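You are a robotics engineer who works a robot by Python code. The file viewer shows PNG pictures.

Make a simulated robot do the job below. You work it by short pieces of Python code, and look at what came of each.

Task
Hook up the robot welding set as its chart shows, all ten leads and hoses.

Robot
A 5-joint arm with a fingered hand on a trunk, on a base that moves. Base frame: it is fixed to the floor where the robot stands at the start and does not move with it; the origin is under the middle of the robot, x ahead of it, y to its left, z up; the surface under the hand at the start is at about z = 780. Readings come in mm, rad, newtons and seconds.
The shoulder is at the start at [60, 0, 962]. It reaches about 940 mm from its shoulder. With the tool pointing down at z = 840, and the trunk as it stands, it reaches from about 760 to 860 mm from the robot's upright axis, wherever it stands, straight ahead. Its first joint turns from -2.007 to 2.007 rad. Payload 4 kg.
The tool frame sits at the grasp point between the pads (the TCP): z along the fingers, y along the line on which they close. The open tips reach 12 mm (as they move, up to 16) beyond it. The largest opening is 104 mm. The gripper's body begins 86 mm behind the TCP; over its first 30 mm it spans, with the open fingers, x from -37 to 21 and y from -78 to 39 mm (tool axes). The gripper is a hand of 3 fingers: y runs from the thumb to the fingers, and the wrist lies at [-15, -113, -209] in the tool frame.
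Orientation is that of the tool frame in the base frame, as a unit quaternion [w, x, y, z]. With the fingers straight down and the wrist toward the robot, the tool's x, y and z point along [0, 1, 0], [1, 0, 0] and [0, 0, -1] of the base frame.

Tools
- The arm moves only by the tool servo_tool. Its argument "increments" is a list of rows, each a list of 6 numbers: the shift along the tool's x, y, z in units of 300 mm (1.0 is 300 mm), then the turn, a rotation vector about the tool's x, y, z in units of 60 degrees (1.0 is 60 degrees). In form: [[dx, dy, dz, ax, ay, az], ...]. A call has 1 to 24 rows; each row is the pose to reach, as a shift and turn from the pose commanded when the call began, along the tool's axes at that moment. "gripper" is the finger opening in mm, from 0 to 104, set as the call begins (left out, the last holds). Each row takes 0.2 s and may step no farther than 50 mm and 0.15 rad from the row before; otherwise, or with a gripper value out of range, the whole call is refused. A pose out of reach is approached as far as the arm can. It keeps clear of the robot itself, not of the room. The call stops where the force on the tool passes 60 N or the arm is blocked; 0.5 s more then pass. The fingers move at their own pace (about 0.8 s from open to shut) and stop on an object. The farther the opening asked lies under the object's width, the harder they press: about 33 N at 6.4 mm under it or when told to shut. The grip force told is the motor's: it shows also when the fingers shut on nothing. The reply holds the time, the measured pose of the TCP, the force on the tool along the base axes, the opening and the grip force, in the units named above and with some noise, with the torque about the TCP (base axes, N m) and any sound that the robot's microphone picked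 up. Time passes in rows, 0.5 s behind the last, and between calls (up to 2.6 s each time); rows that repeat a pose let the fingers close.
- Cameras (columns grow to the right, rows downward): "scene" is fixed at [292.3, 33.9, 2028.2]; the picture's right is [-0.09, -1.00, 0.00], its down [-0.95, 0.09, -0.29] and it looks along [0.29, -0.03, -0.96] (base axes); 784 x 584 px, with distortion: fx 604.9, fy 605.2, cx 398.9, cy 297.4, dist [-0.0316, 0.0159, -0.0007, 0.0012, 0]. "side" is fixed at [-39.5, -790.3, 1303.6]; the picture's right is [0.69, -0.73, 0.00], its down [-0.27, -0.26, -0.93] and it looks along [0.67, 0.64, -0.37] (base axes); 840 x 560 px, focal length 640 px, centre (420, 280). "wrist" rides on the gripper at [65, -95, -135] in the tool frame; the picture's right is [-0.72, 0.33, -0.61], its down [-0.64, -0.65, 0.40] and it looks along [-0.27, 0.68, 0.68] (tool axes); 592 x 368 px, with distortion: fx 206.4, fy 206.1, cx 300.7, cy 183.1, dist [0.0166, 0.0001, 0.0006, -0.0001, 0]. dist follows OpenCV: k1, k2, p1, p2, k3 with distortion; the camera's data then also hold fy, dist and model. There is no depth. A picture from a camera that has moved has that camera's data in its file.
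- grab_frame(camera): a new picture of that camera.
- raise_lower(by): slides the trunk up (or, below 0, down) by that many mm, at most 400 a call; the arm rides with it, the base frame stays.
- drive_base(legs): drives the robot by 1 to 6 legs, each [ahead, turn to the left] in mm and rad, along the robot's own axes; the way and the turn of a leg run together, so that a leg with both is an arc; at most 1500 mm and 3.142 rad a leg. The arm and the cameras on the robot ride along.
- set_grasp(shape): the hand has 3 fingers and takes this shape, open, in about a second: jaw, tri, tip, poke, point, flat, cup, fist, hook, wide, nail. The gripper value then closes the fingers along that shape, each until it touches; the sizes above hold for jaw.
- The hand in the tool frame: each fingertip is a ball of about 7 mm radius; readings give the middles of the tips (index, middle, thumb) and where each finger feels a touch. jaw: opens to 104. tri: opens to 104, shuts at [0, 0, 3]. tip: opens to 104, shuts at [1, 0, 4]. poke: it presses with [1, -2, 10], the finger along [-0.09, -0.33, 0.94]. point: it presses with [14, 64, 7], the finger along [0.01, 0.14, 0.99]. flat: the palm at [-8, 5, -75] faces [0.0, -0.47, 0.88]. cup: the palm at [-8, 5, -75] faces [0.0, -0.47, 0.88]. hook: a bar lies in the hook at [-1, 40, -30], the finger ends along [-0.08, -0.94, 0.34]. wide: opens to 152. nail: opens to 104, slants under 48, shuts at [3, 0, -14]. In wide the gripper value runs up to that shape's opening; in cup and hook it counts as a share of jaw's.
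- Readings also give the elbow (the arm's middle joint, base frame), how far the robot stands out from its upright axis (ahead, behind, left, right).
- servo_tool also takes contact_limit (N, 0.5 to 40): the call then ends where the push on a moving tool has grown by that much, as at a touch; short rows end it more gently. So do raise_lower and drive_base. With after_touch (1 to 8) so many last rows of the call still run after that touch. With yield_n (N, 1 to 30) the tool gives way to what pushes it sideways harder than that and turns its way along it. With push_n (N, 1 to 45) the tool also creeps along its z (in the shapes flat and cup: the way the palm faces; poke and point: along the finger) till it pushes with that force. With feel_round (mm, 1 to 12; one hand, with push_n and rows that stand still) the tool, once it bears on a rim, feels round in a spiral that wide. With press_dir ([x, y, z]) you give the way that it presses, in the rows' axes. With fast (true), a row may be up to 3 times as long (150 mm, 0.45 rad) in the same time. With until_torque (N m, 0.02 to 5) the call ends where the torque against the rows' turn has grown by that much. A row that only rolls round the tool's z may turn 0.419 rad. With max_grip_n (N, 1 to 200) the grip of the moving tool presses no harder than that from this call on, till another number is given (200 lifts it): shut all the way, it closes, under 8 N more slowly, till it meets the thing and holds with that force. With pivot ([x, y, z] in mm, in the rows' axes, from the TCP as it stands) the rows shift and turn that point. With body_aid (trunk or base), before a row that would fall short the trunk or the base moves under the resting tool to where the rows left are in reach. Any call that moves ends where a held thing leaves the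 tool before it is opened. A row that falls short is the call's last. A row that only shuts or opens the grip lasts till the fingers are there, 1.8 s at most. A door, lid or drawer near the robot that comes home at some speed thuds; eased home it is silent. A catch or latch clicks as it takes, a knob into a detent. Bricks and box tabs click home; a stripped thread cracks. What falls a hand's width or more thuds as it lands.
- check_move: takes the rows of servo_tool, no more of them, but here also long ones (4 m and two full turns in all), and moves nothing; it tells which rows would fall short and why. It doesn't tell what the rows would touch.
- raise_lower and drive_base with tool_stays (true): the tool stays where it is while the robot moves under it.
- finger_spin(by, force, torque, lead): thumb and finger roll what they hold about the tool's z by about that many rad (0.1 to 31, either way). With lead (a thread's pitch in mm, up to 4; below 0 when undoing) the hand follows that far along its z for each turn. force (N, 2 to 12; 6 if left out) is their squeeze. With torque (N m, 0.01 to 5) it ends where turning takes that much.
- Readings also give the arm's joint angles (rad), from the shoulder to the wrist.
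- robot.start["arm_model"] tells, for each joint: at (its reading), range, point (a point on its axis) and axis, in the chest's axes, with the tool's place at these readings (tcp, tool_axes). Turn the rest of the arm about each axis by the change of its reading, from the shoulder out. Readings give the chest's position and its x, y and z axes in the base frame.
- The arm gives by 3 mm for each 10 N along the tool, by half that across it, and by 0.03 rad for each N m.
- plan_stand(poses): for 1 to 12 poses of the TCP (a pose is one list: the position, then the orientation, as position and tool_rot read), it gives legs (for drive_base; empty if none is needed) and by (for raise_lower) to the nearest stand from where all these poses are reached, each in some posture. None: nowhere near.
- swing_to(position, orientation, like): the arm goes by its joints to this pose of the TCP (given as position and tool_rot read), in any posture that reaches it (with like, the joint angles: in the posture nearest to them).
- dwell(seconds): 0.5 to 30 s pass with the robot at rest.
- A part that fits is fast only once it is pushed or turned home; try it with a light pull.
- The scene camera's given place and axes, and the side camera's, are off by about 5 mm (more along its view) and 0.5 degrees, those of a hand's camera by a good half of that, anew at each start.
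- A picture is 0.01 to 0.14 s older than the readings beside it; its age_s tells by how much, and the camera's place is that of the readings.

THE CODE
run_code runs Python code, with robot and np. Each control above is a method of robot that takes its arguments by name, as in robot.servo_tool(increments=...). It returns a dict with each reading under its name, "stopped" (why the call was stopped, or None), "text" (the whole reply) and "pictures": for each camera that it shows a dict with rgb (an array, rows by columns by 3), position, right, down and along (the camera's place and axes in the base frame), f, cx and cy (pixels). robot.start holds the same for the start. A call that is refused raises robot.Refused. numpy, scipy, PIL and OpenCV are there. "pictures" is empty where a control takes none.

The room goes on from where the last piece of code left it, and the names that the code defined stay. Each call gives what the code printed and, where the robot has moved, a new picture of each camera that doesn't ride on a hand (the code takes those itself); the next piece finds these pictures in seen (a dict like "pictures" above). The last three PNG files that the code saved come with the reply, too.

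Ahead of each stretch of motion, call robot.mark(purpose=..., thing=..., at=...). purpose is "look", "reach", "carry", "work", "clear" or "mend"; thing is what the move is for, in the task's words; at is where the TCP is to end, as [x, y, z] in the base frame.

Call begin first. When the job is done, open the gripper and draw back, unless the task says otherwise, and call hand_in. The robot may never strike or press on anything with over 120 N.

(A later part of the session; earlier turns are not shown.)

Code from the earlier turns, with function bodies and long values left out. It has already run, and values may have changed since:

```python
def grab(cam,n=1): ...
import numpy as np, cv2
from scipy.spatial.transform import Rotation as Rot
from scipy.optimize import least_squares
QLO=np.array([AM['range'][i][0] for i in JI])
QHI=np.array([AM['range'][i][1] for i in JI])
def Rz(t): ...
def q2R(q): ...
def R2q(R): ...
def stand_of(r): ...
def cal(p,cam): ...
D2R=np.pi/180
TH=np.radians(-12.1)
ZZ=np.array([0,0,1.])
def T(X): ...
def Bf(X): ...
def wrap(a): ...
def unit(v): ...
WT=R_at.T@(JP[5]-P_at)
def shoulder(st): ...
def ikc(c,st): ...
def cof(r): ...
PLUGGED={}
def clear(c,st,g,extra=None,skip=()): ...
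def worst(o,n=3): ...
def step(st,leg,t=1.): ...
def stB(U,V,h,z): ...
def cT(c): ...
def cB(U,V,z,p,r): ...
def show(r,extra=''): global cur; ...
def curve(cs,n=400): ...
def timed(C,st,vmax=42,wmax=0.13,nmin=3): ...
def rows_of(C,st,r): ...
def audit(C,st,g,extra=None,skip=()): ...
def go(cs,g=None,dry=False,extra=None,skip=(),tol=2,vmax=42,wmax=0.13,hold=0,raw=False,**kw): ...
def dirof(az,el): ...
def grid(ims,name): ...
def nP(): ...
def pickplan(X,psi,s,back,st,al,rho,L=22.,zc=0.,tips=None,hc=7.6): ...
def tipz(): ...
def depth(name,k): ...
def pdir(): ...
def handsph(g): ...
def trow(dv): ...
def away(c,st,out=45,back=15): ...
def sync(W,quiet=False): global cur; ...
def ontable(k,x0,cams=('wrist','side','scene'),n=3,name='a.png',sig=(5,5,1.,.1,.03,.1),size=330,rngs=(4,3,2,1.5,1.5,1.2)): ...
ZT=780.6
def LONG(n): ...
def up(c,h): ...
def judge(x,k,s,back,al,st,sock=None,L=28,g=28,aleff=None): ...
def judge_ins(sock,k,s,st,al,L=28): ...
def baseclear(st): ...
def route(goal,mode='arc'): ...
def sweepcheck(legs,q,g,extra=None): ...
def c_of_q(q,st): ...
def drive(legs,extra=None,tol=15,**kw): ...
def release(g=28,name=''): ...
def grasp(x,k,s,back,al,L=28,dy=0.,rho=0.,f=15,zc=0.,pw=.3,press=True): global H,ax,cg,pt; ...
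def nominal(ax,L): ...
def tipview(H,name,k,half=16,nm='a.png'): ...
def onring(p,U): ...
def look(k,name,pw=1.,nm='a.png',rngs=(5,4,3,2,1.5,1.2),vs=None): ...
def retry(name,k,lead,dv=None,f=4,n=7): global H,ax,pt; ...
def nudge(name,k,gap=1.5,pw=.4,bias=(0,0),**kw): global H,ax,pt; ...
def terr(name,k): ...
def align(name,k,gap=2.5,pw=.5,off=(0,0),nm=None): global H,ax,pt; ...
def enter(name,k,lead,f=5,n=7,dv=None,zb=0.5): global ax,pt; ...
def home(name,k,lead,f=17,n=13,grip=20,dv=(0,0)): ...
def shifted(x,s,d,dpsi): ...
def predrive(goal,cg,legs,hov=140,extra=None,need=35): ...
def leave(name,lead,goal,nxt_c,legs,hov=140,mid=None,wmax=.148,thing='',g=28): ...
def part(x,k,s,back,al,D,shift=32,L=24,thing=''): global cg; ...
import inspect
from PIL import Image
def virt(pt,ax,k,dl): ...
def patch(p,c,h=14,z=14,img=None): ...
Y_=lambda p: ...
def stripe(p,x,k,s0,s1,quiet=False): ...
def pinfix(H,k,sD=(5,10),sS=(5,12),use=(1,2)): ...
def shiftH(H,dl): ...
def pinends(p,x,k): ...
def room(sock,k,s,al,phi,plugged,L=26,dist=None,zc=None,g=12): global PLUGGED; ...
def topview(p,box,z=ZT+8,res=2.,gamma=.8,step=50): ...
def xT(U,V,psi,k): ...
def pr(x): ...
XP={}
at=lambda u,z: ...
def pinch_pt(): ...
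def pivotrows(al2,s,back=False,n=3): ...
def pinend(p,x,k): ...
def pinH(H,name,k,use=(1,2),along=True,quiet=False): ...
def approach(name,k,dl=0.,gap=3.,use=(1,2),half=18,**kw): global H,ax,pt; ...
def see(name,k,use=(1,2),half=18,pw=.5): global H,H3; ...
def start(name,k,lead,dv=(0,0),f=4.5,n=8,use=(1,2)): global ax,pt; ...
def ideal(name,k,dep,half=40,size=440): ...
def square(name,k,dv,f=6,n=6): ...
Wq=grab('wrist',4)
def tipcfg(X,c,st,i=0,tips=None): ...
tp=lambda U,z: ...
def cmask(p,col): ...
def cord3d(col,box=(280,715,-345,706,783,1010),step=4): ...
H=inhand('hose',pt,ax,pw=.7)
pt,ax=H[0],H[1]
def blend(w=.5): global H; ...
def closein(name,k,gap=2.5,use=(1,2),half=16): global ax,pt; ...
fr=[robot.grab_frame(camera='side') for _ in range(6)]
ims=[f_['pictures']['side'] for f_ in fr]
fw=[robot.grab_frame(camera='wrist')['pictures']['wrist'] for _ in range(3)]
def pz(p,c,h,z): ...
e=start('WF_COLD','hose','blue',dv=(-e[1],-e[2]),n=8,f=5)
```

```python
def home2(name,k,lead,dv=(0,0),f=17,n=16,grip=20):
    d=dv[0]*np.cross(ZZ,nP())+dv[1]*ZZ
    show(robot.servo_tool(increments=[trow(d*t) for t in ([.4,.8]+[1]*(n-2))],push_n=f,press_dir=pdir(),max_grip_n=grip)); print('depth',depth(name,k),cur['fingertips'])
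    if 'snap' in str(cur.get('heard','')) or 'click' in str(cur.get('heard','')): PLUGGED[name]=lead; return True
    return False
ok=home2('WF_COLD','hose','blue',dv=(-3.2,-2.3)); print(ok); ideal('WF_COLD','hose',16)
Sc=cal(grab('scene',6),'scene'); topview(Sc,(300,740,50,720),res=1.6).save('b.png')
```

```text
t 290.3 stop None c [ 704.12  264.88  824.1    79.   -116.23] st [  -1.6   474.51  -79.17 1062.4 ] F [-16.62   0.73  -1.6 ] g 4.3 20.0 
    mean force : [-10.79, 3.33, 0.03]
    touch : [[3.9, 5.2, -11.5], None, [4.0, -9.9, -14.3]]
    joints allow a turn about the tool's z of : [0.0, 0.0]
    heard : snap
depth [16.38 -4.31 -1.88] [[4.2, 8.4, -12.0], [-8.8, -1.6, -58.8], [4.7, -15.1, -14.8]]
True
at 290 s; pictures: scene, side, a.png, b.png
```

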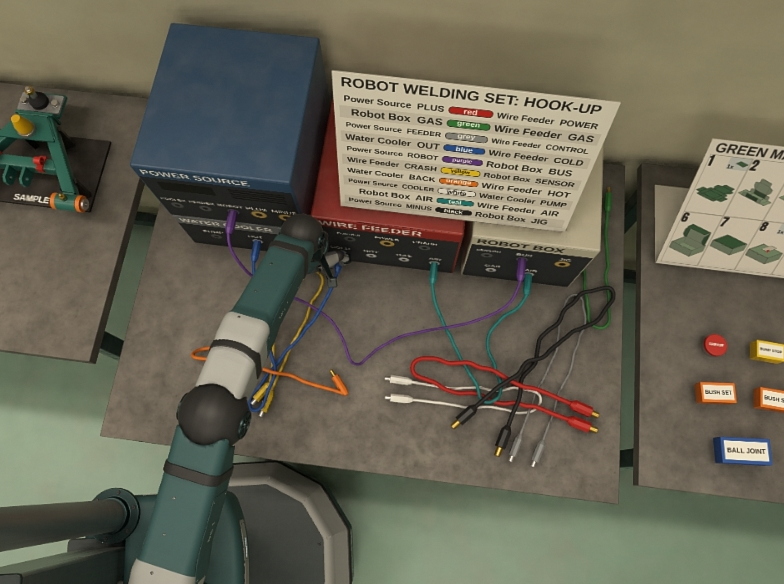

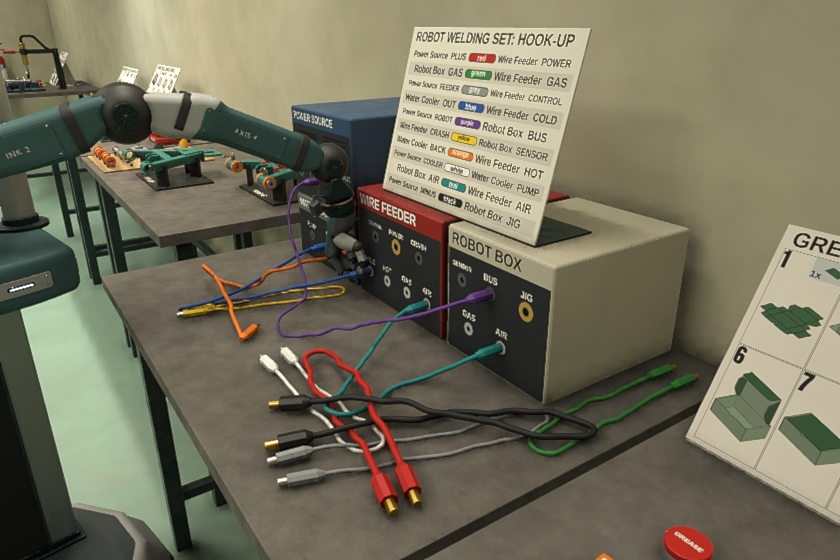

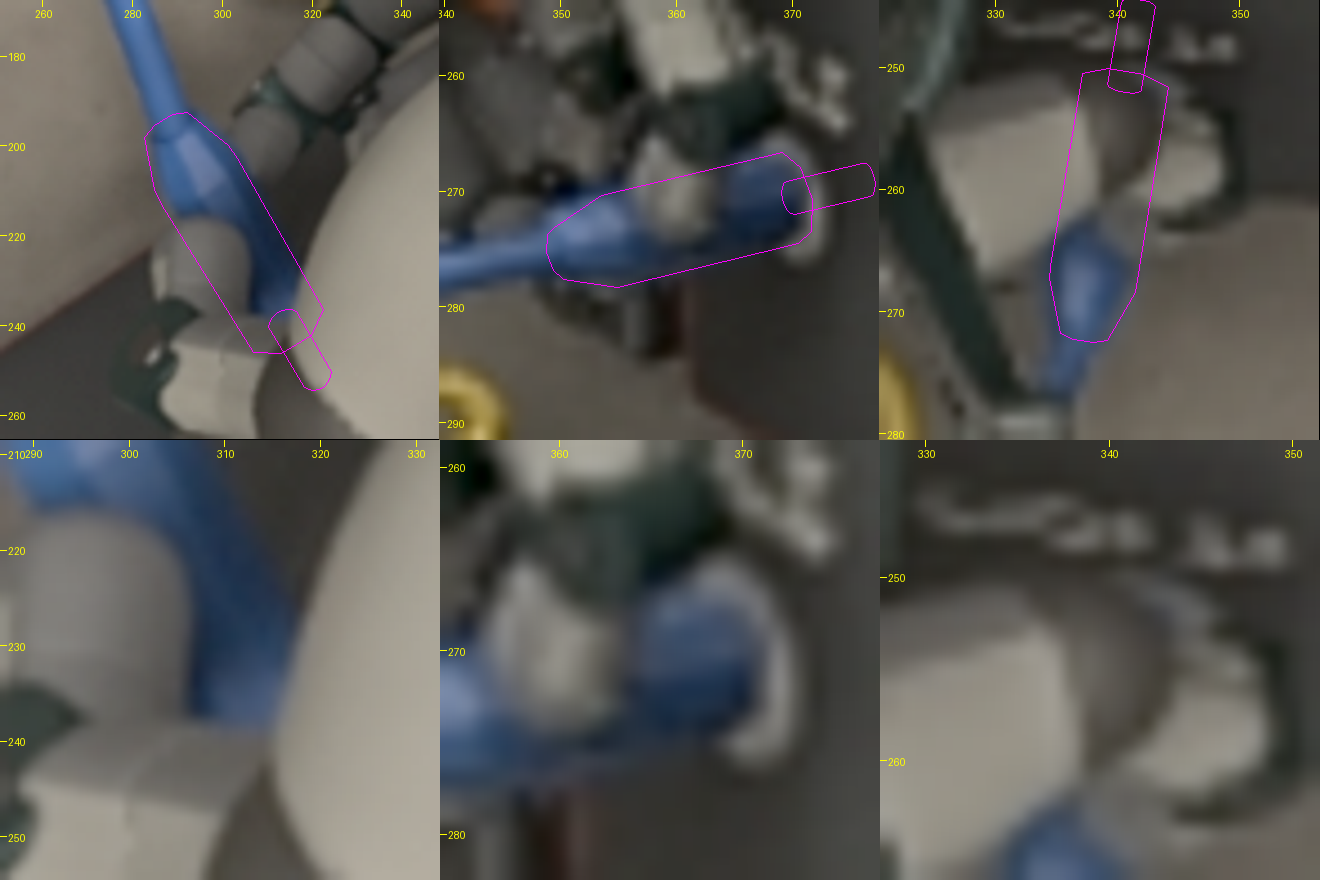

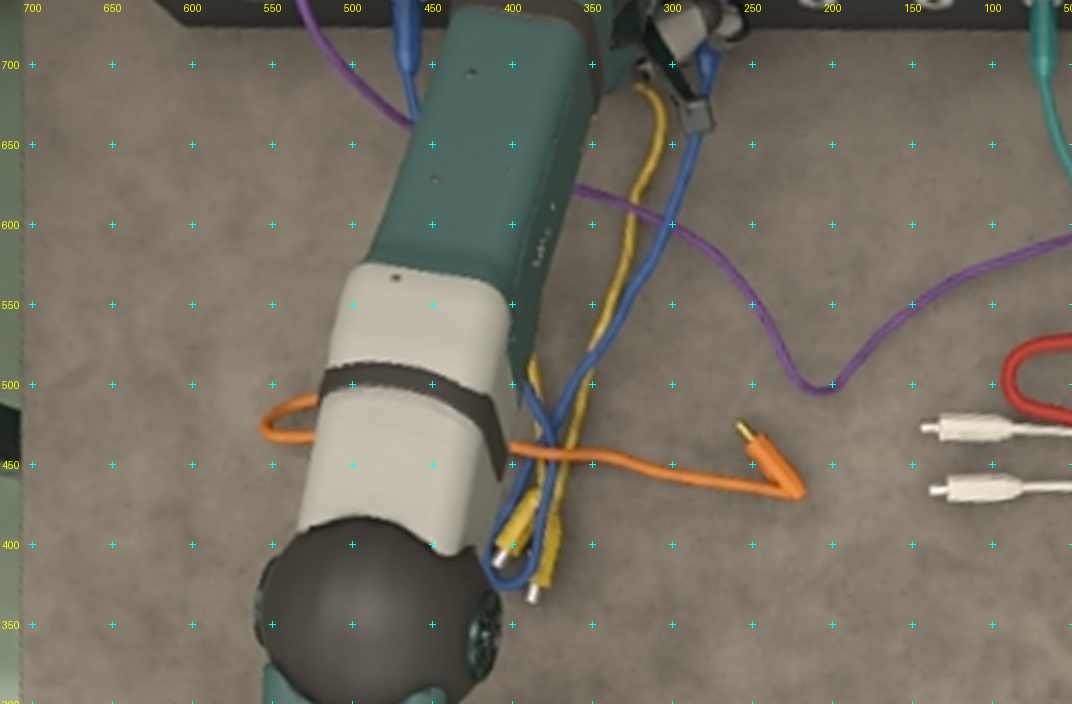

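```python
x=ontable('hose',xT(466,248,37,'hose'),cams=('side','scene'),sig=(5,5,.3,.15,.01,.3)); XP['orange2']=x; print(pr(x))
for al_ in (15,22,30,38):
    for phi_ in (10,20,30): print(*room('WF_HOT','hose',-1,al_,phi_,[],L=27))
print(np.degrees(QLO),np.degrees(QHI))
# obstacle model of a seated plug
import dis
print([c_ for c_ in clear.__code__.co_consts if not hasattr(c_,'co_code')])
```

```text
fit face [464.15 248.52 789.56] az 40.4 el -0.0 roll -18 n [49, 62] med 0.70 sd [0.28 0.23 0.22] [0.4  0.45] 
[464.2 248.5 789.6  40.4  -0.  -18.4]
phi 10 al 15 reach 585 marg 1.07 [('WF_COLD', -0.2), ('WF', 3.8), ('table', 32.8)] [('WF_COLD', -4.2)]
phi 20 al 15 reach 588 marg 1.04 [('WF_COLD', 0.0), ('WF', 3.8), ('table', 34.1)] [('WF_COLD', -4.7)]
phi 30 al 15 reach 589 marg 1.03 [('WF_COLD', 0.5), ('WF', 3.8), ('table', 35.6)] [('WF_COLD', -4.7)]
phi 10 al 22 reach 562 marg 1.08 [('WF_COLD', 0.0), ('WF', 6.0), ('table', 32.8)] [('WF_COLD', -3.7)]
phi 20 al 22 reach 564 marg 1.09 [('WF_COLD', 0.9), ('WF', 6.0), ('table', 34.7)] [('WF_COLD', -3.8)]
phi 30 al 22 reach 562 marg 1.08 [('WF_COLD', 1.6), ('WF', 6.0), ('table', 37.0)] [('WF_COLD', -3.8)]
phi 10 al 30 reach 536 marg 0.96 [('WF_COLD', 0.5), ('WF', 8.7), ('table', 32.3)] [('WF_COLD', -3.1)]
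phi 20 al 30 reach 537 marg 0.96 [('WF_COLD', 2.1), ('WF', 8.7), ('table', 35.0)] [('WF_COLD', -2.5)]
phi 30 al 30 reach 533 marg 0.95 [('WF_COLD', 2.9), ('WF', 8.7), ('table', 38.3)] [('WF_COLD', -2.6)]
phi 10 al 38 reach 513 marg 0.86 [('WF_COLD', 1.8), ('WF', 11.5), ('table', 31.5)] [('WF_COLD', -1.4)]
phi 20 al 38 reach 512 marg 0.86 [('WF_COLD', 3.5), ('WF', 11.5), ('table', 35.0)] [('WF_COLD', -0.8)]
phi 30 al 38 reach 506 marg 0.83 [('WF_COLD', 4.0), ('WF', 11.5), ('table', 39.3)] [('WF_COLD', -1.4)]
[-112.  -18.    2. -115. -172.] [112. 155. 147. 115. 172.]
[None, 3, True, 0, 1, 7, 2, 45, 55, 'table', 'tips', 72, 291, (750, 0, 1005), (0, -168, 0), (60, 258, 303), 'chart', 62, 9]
at 290 s; pictures: a.png
```

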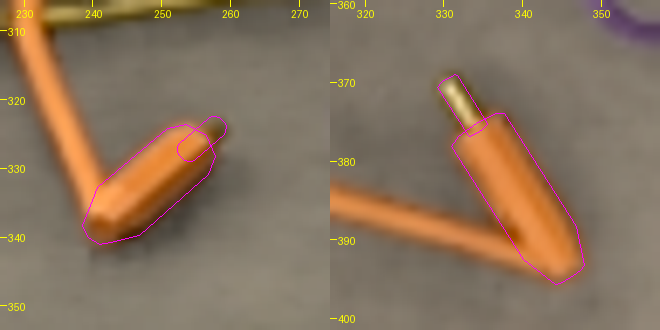

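```python
st=stand_of(cur); rear=T(x[:3]-dirof(x[3],0)*46); print(rear)
def swung(rear,psi,k='hose'): return xT(rear[0]+46*np.cos(psi*D2R),rear[1]+46*np.sin(psi*D2R),psi,k)
for g_ in ((0,20,-70),(-20,0,-68),(-30,30,-70)):
    goal=stB(*g_,1062); judge(swung(rear,-20),'hose',-1,False,33,goal,sock='WF_HOT',L=27)
goal=stB(-10,10,-70,1062); r_=route(goal,'arc'); print(r_)
```

```text
[429.1  218.73 789.56]
st [   0.   20.  -70. 1062.] pick mis -3.0 phi 31 reach 362 marg 0.19 [('WF_COLD', 181.8), ('WC_BACK', 222.5)] q7 -47
   ins WF_HOT phi 22 roll 34 reach 639 marg 0.35 [('WF_COLD', 4.0), ('WF', 12.8), ('table', 33.6)] {'side': 4, 'scene': 2}
st [ -20.   -0.  -68. 1062.] pick mis -2.2 phi 32 reach 387 marg 0.21 [('WF_COLD', 182.2), ('WC_BACK', 222.7)] q7 -47
   ins WF_HOT phi 23 roll 33 reach 663 marg 0.29 [('WF_COLD', 4.2), ('WF', 12.8), ('table', 33.8)] {'side': 4, 'scene': 2}
st [ -30.   30.  -70. 1062.] pick mis -5.6 phi 28 reach 383 marg 0.24 [('WF_COLD', 180.7), ('WC_BACK', 222.0)] q7 -47
   ins WF_HOT phi 20 roll 34 reach 665 marg 0.27 [('WF_COLD', 3.5), ('WF', 12.8), ('table', 33.2)] {'side': 4, 'scene': 2}
[[467.91879192727095, -0.41412185454854455], [0.0, 0.5742065386612003]]
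at 290 s; pictures: none, as the robot has not moved
```

```python
def route2(goal,st=None,frac=.5):
    st=stand_of(cur) if st is None else st; d=np.array(goal[:2])-st[:2]; sg=np.sign(d@[np.cos(st[2]),np.sin(st[2])]); L0=sg*np.linalg.norm(d); da=wrap(goal[2]-st[2])
    mk=lambda p:[[p[0]*frac,p[1]],[p[0]*(1-frac),da-p[1]]]
    def f(p):
        s_=st
        for l_ in mk(p): s_=step(s_,l_)
        return s_[:2]-goal[:2]
    return [[float(a),float(b)] for a,b in mk(least_squares(f,[L0,da/2],x_scale=[100,.1]).x)]
goal=stB(25,30,-68,1062); cg=judge(swung(rear,-19),'hose',-1,False,35,goal,sock='WF_HOT',L=27); judge_ins('WF_HOT','hose',-1,goal,20,L=27)
legs=route2(goal); print(legs)
c1=predrive(goal,cg,legs,150); print(cT(c1))
```

```text
st [  25.   30.  -68. 1062.] pick mis -1.8 phi 32 reach 332 marg 0.20 [('WF_COLD', 183.2), ('WC_BACK', 223.1)] q7 -49
   ins WF_HOT phi 22 roll 34 reach 604 marg 0.39 [('WF_COLD', 4.0), ('WF', 13.5), ('table', 33.5)] {'side': 4, 'scene': 3}
   ins WF_HOT phi 22 roll 34 reach 653 marg 0.39 [('WF_COLD', 2.5), ('WF', 8.5), ('table', 33.8)] {'side': 4, 'scene': 0}
[[224.92198534921988, -0.3555526450266563], [224.92198534921988, 0.5505439141791982]]
drive [[224.92, -0.36], [224.92, 0.55]] -> [  25.    30.   -68.  1062.4] legs clear 378 maxU 25 [('tips', 152.2), ('table', 152.8), ('PS_ROBOT', 155.3)] tcp [[462.0, 178.0, 929.0], [456.0, 209.0, 929.0]]
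[456.31 566.79 928.86  40.86 -49.32]
at 290 s; pictures: none, as the robot has not moved
```

```python
def leave2(name,lead,mids,c1,thing,at,g=28,out=55,back=20):
    c0=cof(cur); st=stand_of(cur); ws=[away(c0,st,25,5),away(c0,st,out,back)]+list(mids)+[c1]
    w,m=audit(timed(curve([c0]+ws),st),st,g,skip=(name,)); assert min(w.values())>-.5 and m>0,(worst(w),m)
    release(g,'%s plug in %s'%(lead,LONG(name))); c0=cof(cur); st=stand_of(cur)
    robot.mark(purpose='reach',thing=thing,at=list(map(float,at[:3])))
    return go([away(c0,st,25,5),away(c0,st,out,back)]+list(mids)+[c1],skip=(name,),wmax=.148,tol=-1)
leave2('WF_COLD','blue',[cB(610,290,945,66,-95),cB(490,400,950,50,-65)],c1,'loose orange hose plug',cg)
drive(legs)
x=ontable('hose',x,sig=(5,5,.3,.15,.01,.3)); print(pr(x))
Sc=cal(grab('scene',6),'scene'); topview(Sc,(300,740,50,720),res=1.6).save('b.png')
```

```text
t 291.2 stop None c [ 703.57  265.07  825.6    79.03 -116.37] st [  -0.35  474.88  -79.17 1061.4 ] F [ 0.31 -0.03  0.  ] g 32.1 0.0 
    joints allow a turn about the tool's z of : [0.0, 0.0]
rows 14 clear [('WF', 10.3), ('PS', 10.7), ('WC_BACK', 16.7), ('table', 36.8)] margin 0.15
t 294.6 stop None c [458.01 566.59 928.8   41.06 -49.36] st [  -0.35  474.88  -79.17 1061.4 ] F [-0.34  0.13  1.2 ] g 28.2 0.1 
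    joints allow a turn about the tool's z of : [0.0, 0.0]
   err [ 1.7  -0.2  -0.06  0.2  -0.04]
drive [[224.92, -0.36], [224.92, 0.55]] -> [  26.25   30.37  -68.   1061.4 ] legs clear 376 maxU 26 [('tips', 152.1), ('table', 152.9), ('PS_ROBOT', 153.6)] tcp [[464.0, 178.0, 929.0], [458.0, 209.0, 929.0]]
t 298.1 stop None c [456.29 200.6  929.3   41.03 -49.27] st [  24.74   21.05  -68.4  1061.5 ] F [-0.26  0.25  0.4 ] g 28.2 0.1 
  fit face [462.71 247.72 789.74] az 40.1 el 0.5 roll -31 n [90, 50, 0] med 0.63 sd [0.2  0.12 0.16] [0.2  0.32] 
  sync [ 0.35  0.96 -1.11]
[462.7 247.7 789.7  40.1   0.5 -30.7]
at 298 s; pictures: scene, side, a.png, b.png
```

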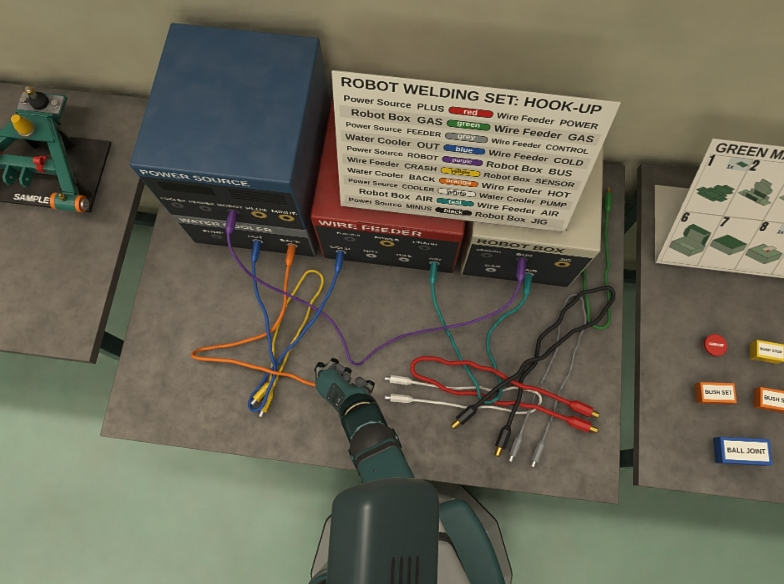

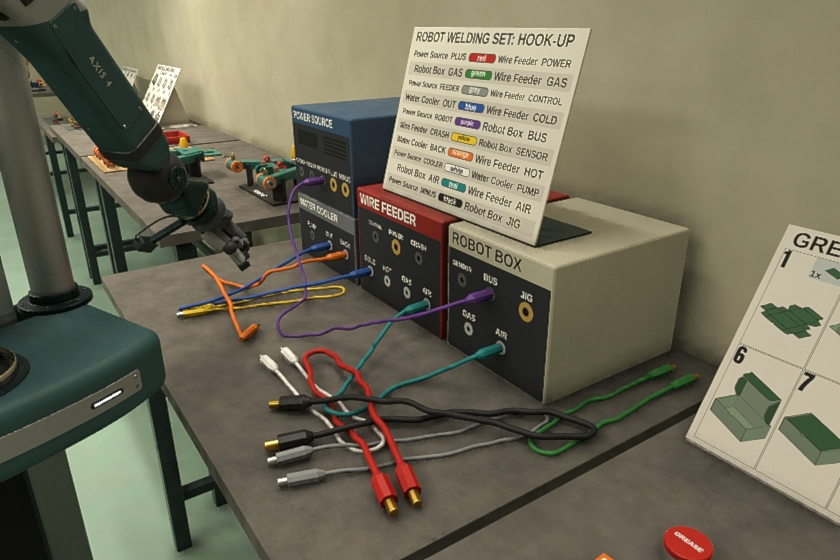

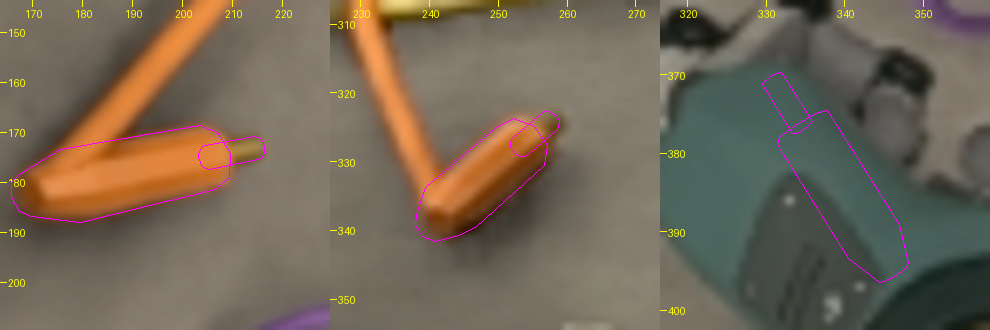

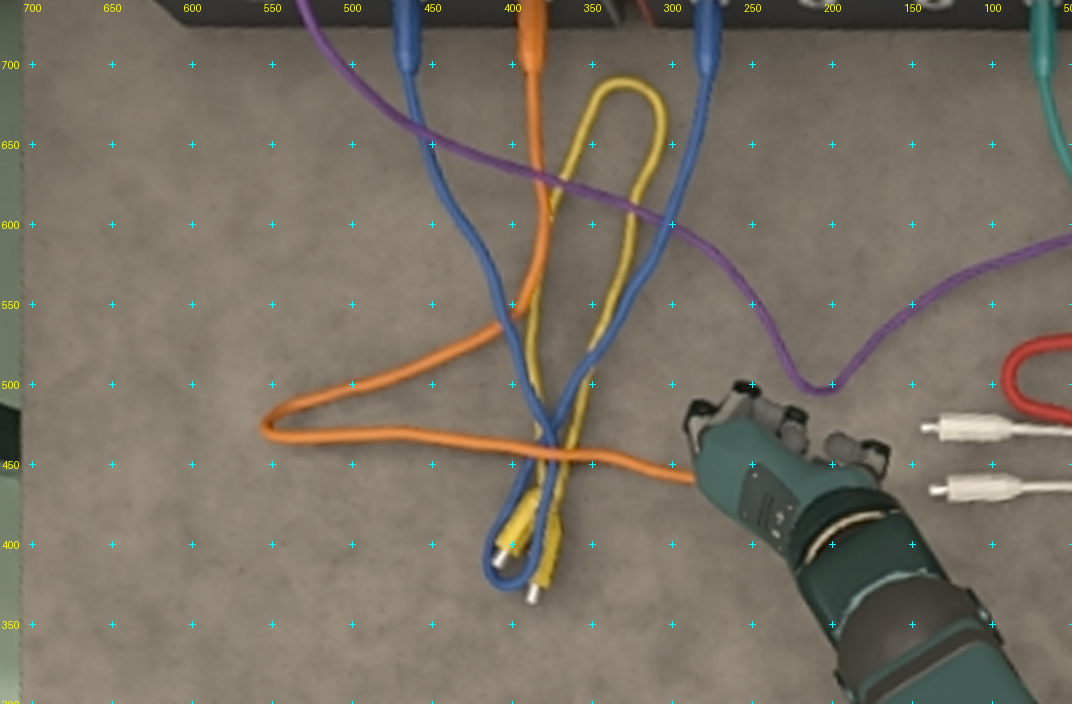

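```python
st=stand_of(cur); c0=cof(cur); rear=T(x[:3]-dirof(x[3],0)*46)
cg=pickplan(np.r_[swung(rear,-19)[:2],ZT+7.5],-19*D2R+TH,-1,False,st,35*D2R,0,L=27,hc=8.8)[0]
TW=[[0,34,4.3],None,[0,-34.5,2.6]]
def arc(a,r,z): return tipcfg(Bf([rear[0]+r*np.cos(a*D2R),rear[1]+r*np.sin(a*D2R),ZT+z]),cg,st,tips=TW)
robot.mark(purpose='work',thing='orange plug turned away from its hose',at=arc(3,38,9.5)[:3].tolist())
go([arc(61,50,60),arc(61,50,30)],g=54,tol=0,vmax=36); print(cur['fingertips'],tipz())
TW=cur['fingertips']
cs=[arc(61,50,17),arc(61,49,10.5),arc(55,44,9.5),arc(44,40,9.5),arc(31,39,9.5),arc(18,39,9.5),arc(7,39,9.5),arc(2,39,9.5),arc(14,38,10.5),arc(32,36,12)]
go(cs,raw=True,g=54,tol=0); print(tipz())
x=ontable('hose',swung(rear,-19),sig=(10,10,.3,.3,.01,.3),rngs=(8,6,4,3,2,1.5,1.2)); print(pr(x))
Wq=grab('wrist',4); Image.fromarray(Wq['rgb']).resize((1184,736),Image.LANCZOS).save('w.png')
```

```text
rows 6 clear [('tips', 22.7), ('table', 28.7), ('WF_COLD', 190.1), ('WC_BACK', 222.6)] margin 0.13
t 299.2 stop None c [443.23 222.86 852.8   40.91 -49.47] st [  24.42   21.09  -68.4  1061.5 ] F [ 0.3  -0.45  0.3 ] g 53.3 0.0 
    out of reach, approached as far as the arm can : row 4 (row 4: the arm would meet the robot's body; short by 13.0 mm and 0.017 rad)
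    joints allow a turn about the tool's z of : [0.0, 0.0]
   err [ 3.6  -7.1  38.68  0.05 -0.15]
[[0.5, 34.6, -10.0], [-9.1, -3.2, -48.3], [-0.5, -35.2, -10.5]] [80.04 81.15]
rows 10 clear [('tips', -9.3), ('table', -3.2), ('WF_COLD', 183.5), ('WF_AIR', 219.2)] margin 0.15
Traceback (most recent call last):
  File "code147", line 9, in <module>
    go(cs,raw=True,g=54,tol=0); print(tipz())
    ~~^^^^^^^^^^^^^^^^^^^^^^^^
AssertionError: unsafe
at 299 s; pictures: scene, side
```

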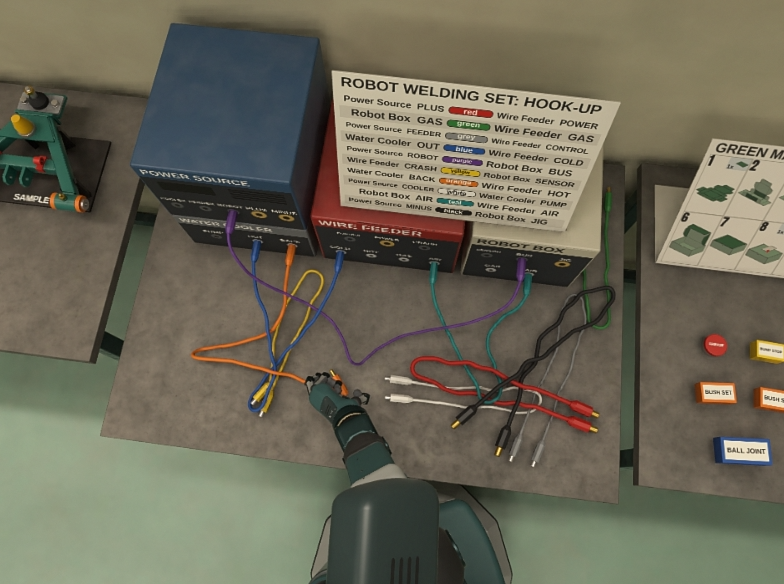

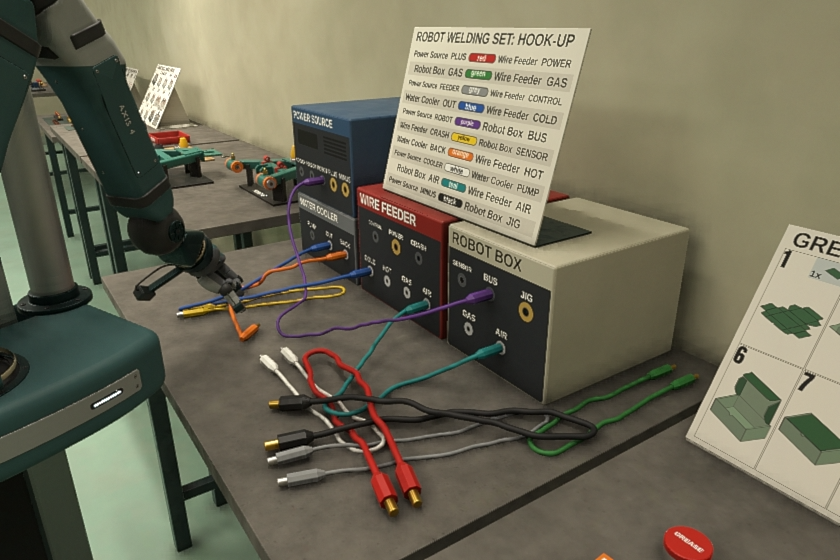

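```python
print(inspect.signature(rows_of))
st=stand_of(cur)
def chk(cs,st=None):
    st=stand_of(cur) if st is None else st; P=np.array(cur['position']); R=q2R(cur['tool_rot']); rows=[]
    for c in cs:
        Rc=ikc(c,st)[1]; rows.append(np.r_[R.T@(c[:3]-P)/300,Rot.from_matrix(R.T@Rc).as_rotvec()/(np.pi/3)].tolist())
    r=robot.check_move(increments=rows); print(r['text']); return r
chk([arc(61,50,30),arc(61,49,10.5),cg])
def pose(c,st): return np.r_[c[:3],R2q(ikc(c,st)[1])].tolist()
print(robot.plan_stand(poses=[pose(cg,st),pose(arc(61,49,10.5),st)])['text']); print(cur['trunk travel left (down, up)'])
```

```text
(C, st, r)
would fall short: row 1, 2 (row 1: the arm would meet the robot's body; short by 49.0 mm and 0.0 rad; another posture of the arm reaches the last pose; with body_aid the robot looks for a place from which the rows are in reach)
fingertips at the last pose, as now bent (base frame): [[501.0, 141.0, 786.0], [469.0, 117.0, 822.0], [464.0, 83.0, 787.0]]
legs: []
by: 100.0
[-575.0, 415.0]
at 299 s; pictures: scene, side
```

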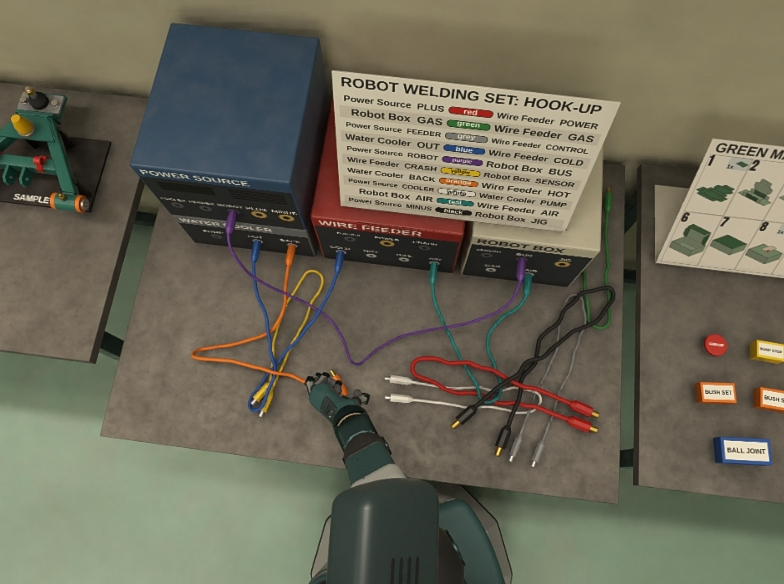

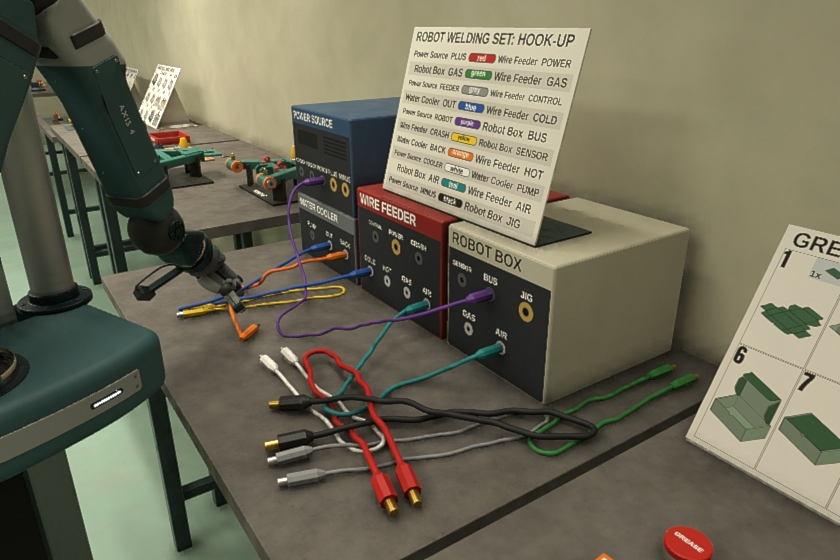

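```python
show(robot.raise_lower(by=-85,tool_stays=True)); st=stand_of(cur)
TW=[[0,43,3.5],None,[0,-43.5,2.]]
chk([arc(61,50,30),arc(61,49,10.5),arc(30,39,9.5),arc(2,39,9.5),cg])
print(cT(arc(2,39,9.5)),T(arc(2,39,9.5)[:3]+ikc(arc(2,39,9.5),st)[1]@TW[2]))
```

```text
t 301.1 stop None c [443.49 222.61 853.3   40.97 -49.41] st [ 25.33  20.67 -68.4  978.2 ] F [0.61 0.03 0.1 ] g 53.4 0.1 
would fall short: row 2 (row 2: the arm would meet the robot's body; short by 4.0 mm and 0.0 rad; another posture of the arm reaches the last pose; with body_aid the robot looks for a place from which the rows are in reach)
fingertips at the last pose, as now bent (base frame): [[501.0, 140.0, 785.0], [470.0, 117.0, 821.0], [464.0, 82.0, 786.0]]
[448.3  180.44 792.97  40.86 -49.32] [432.83 139.76 791.33]
at 301 s; pictures: scene, side
```

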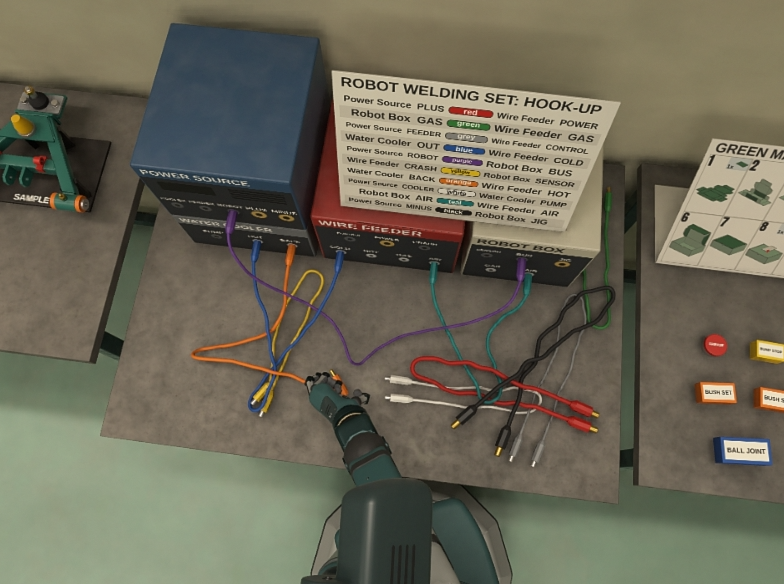

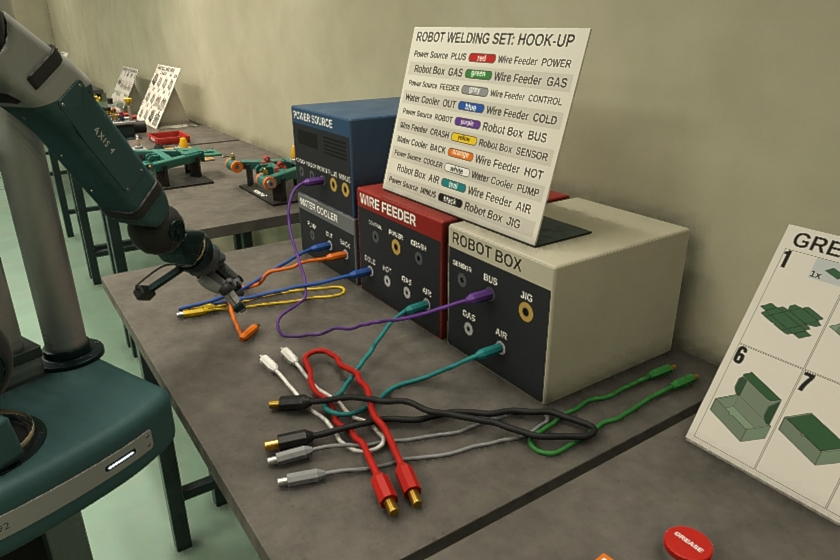

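```python
_hs0=globals().get('_hs0',handsph)
def handsph(g):
    if g<=47 or g>=75: return _hs0(g)
    a=np.array(_hs0(47),float); b=np.array(_hs0(75),float)
    if a.shape!=b.shape:
        o=np.array(_hs0(g),float); w=(g-47)/28; o[:,2]-=np.clip((o[:,2]+40)/44,0,1)*18.5*(1-w)*(np.abs(o[:,1])>20); return o
    w=(g-47)/28; return a*(1-w)+b*w
TW=cur['fingertips']
cg=pickplan(np.r_[swung(rear,-19)[:2],ZT+7.5],-19*D2R+TH,-1,False,st,27*D2R,0,L=27,hc=8.8)[0]
cs=[arc(61,50,17),arc(61,49,10.5),arc(55,44,9.5),arc(44,40,9.5),arc(31,39,9.5),arc(18,39,9.5),arc(7,39,9.5),arc(1,39,9.5),arc(14,38,10.5),arc(32,36,12)]
r_=chk(cs+[cg])
if 'fall short' not in r_['text'].split('\n')[0] or 'none' in r_['text'].split('\n')[0]:
    c0=cof(cur); cs=[c0*.6+arc(61,50,30)*.4,c0*.2+arc(61,50,30)*.8,arc(61,50,28)]+cs
    go(cs,raw=True,tol=-1); print(tipz())
    x=ontable('hose',swung(rear,-19),sig=(10,10,.3,.3,.01,.3),rngs=(8,6,4,3,2,1.5,1.2)); print(pr(x))
    Wq=grab('wrist',4); Image.fromarray(Wq['rgb']).resize((1184,736),Image.LANCZOS).save('w.png')
```

```text
every row is in reach
fingertips at the last pose, as now bent (base frame): [[504.0, 138.0, 785.0], [474.0, 115.0, 823.0], [461.0, 84.0, 785.0]]
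rows 13 clear [('tips', 2.5), ('table', 6.6), ('WF_COLD', 182.4), ('WC_BACK', 220.4)] margin 0.15
t 302.1 stop None c [442.52 229.05 794.3   45.36 -40.09] st [ 25.33  20.67 -68.4  978.2 ] F [ 0.44 -0.62  0.3 ] g 53.4 0.1 
    out of reach, approached as far as the arm can : row 4 (row 4: the arm would meet the robot's body; short by 8.0 mm and 0.0 rad)
    joints allow a turn about the tool's z of : [0.0, 0.0]
   err [-4.47 25.04 10.38 -0.    0.17]
[22.46 23.23]
  fit face [486.3  219.39 789.71] az 0.3 el -0.1 roll -10 n [10, 29, 13] med 1.03 sd [0.44 0.38 0.44] [0.67 0.52] 
  sync [-0.14  0.76 -0.38]
[486.3 219.4 789.7   0.3  -0.1 -10. ]
at 302 s; pictures: scene, side, a.png, w.png
```

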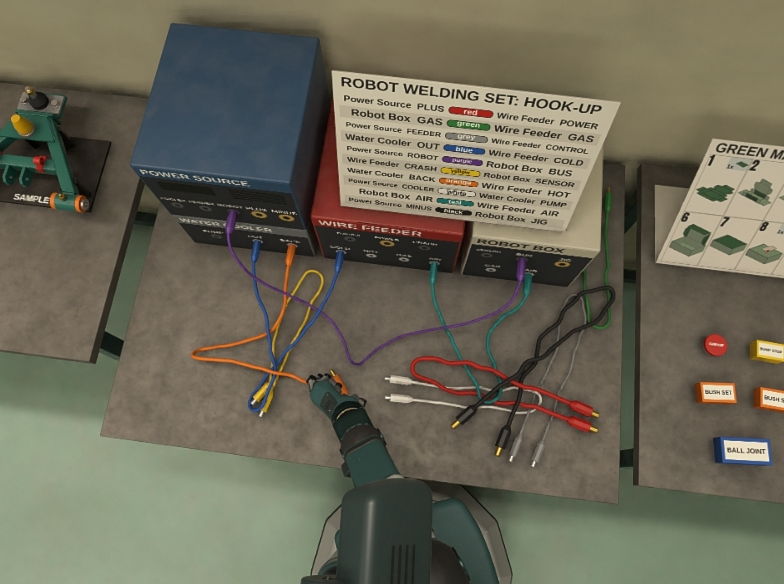

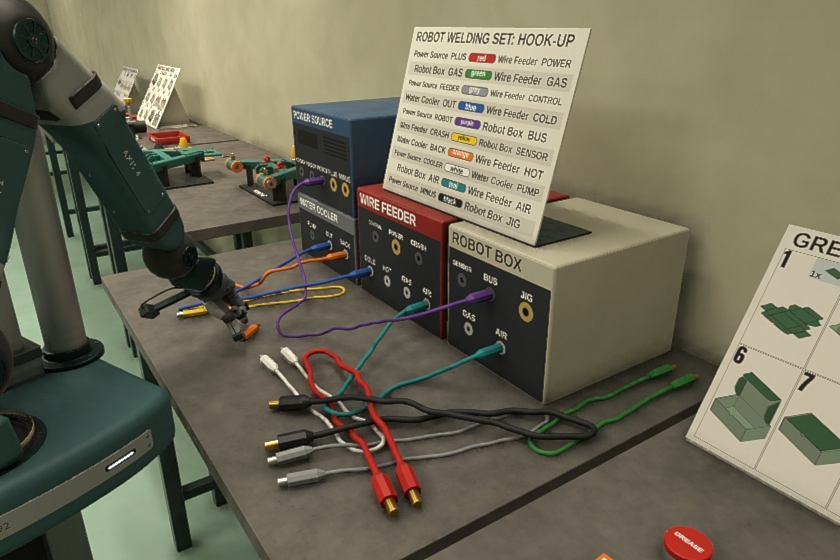

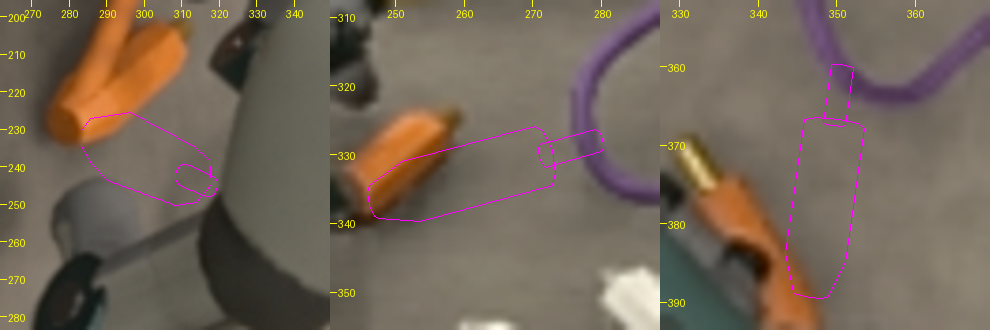

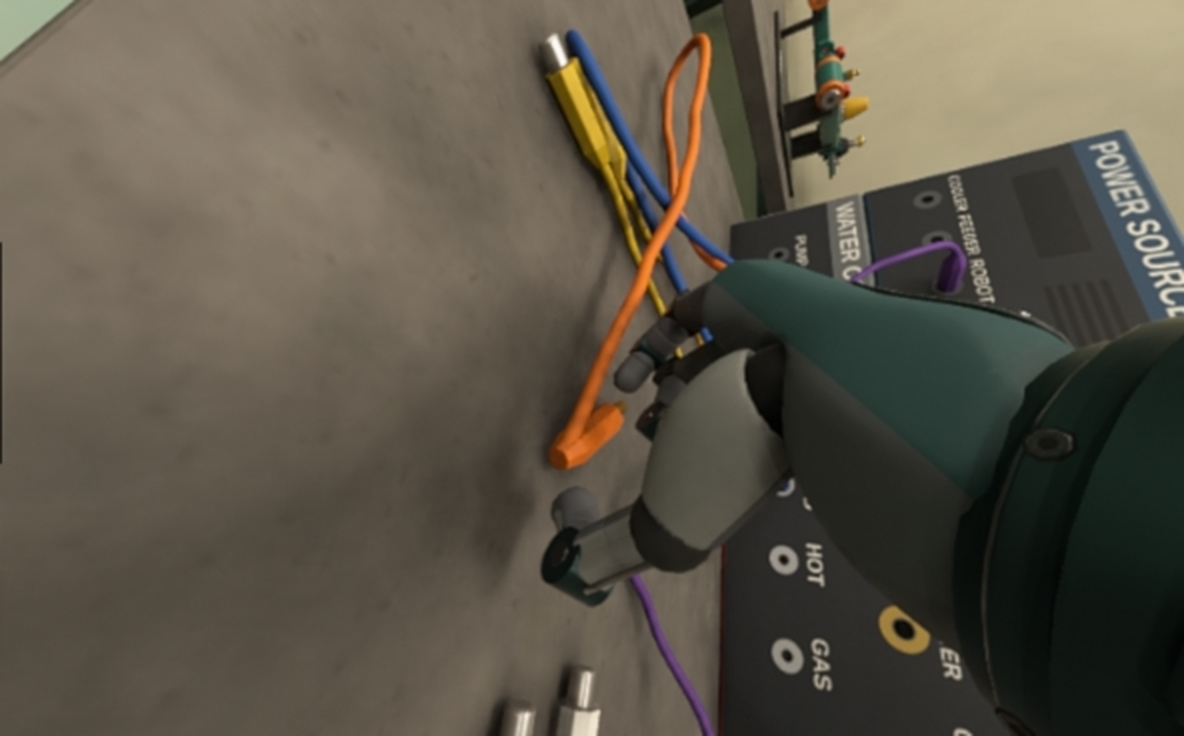

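```python
st=stand_of(cur); c0=cof(cur); x=XP['orange2']=ontable('hose',xT(462.7,247.7,40,'hose'),sig=(3,3,.3,.1,.01,.3),name=None); print(pr(x))
def inrobot(X,st): d=X-np.r_[st[:2],st[3]]; return Rz(-st[2])@d
def short(c,st=None):
    st=stand_of(cur) if st is None else st; P=np.array(cur['position']); R=q2R(cur['tool_rot']); Rc=ikc(c,st)[1]
    r=robot.check_move(increments=[np.r_[R.T@(c[:3]-P)/300,Rot.from_matrix(R.T@Rc).as_rotvec()/(np.pi/3)].tolist()]); t=r['text'].split('\n')[0]
    import re; m=re.search(r'short by ([0-9.]+)',t); return (float(m.group(1)) if m else 0.),('body' in t.split(';')[0])
for al_ in (10,20,27,35):
  cq=pickplan(np.r_[swung(rear,-19)[:2],ZT+7.5],-19*D2R+TH,-1,False,st,al_*D2R,0,L=27,hc=8.8)[0]
  for dr in (0,-20):
    c_=cq.copy(); c_[:3]=c0[:3]+unit(np.r_[c0[:2]-shoulder(st)[:2],0])*dr; c_[2]=778; Rc=ikc(c_,st)[1]
    print(al_,dr,short(c_),'cam',inrobot(c_[:3]+Rc@[70,-110,-150],st).round(0),'wrist',inrobot(c_[:3]+Rc@WT,st).round(0),np.degrees(ikc(c_,st)[0]).round(0))
```

```text
fit face [463.25 247.48 789.7 ] az 40.4 el 0.7 roll -14 n [89, 43, 44] med 0.67 sd [0.24 0.11 0.12] [0.2 0.3] 
  sync [0. 0. 0.]
[463.2 247.5 789.7  40.4   0.7 -14.4]
10 0 (0.0, False) cam [-81. 325. -65.] wrist [-13. 353.   8.] [-102.   21.  130.  -10.  -16.]
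10 -20 (0.0, False) cam [-77. 306. -65.] wrist [ -9. 333.   8.] [-102.   19.  134.  -11.  -16.]
20 0 (0.0, False) cam [-67. 306. -83.] wrist [-18. 340.   2.] [-103.   21.  132.  -15.  -31.]
20 -20 (0.0, False) cam [-63. 287. -83.] wrist [-13. 320.   2.] [-103.   19.  136.  -17.  -31.]
27 0 (16.0, True) cam [-56. 295. -98.] wrist [-19. 327.  -7.] [-104.   21.  135.  -21.  -40.]
27 -20 (23.0, True) cam [-52. 275. -98.] wrist [-15. 307.  -7.] [-104.   19.  138.  -23.  -40.]
35 0 (16.0, True) cam [ -44.  284. -117.] wrist [-19. 310. -20.] [-104.   22.  138.  -29.  -49.]
35 -20 (25.0, True) cam [ -39.  265. -117.] wrist [-14. 290. -20.] [-104.   20.  141.  -31.  -49.]
at 302 s; pictures: scene, side
```

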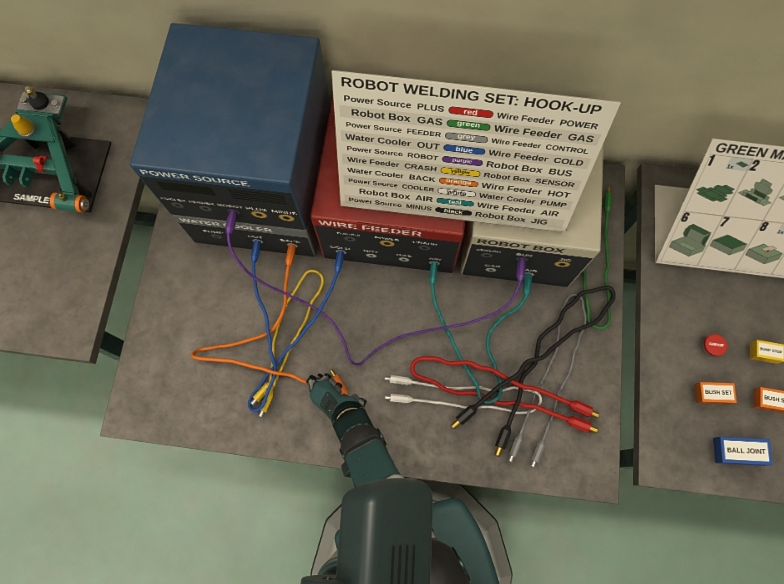

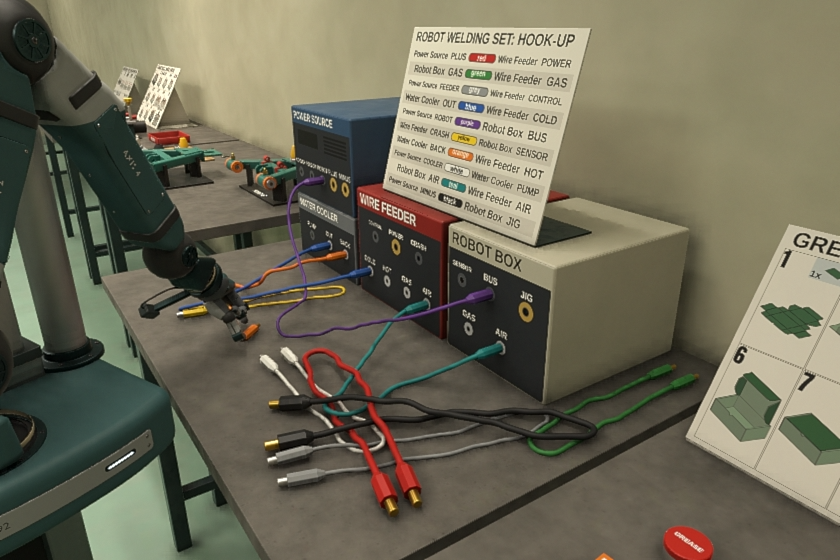

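```python
rear=T(x[:3]-dirof(x[3],0)*46)
cg=pickplan(np.r_[swung(rear,-28)[:2],ZT+7.5],-28*D2R+TH,-1,False,st,17*D2R,0,L=27,hc=8.8)[0]
print([short(up(arc(a_,r_,9.5),-12)) for a_,r_ in ((61,49),(44,40),(-6,39))])
cs=[c0*.5+arc(61,50,23)*.5,arc(61,50,21),arc(61,49.5,14),arc(60,48,10),arc(54,43,9.5),arc(42,40,9.5),arc(28,39,9.5),arc(14,39,9.5),arc(2,39,9.5),arc(-4,39,9.5),arc(8,38,10.5),arc(30,36,12)]
go(cs,raw=True,tol=-1); print(tipz())
x=ontable('hose',swung(rear,-25),sig=(10,10,.3,.3,.01,.3),rngs=(8,6,4,3,2,1.5,1.2)); print(pr(x))
Wq=grab('wrist',4); Image.fromarray(Wq['rgb']).resize((1184,736),Image.LANCZOS).save('w.png')
```

```text
[(0.0, False), (0.0, False), (0.0, False)]
rows 12 clear [('tips', 2.6), ('table', 7.5), ('WF_COLD', 179.8), ('WF_AIR', 217.1)] margin 0.15
t 305.0 stop None c [440.05 203.36 784.6   49.82 -26.71] st [ 25.45  20.59 -68.4  978.2 ] F [ 0.31 -0.96  0.8 ] g 53.4 0.1 
    joints allow a turn about the tool's z of : [0.0, 0.0]
   err [-1.24 -2.63  1.42  0.03  0.21]
[13.4 14.2]
  fit face [464.6  206.29 781.99] az -54.4 el -0.1 roll 13 n [41, 43, 20] med 1.92 sd [0.39 0.45 0.41] [1.02 0.54] 
  sync [ 1.37  1.9  -0.77]
[464.6 206.3 782.  -54.4  -0.1  12.7]
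at 305 s; pictures: scene, side, a.png, w.png
```

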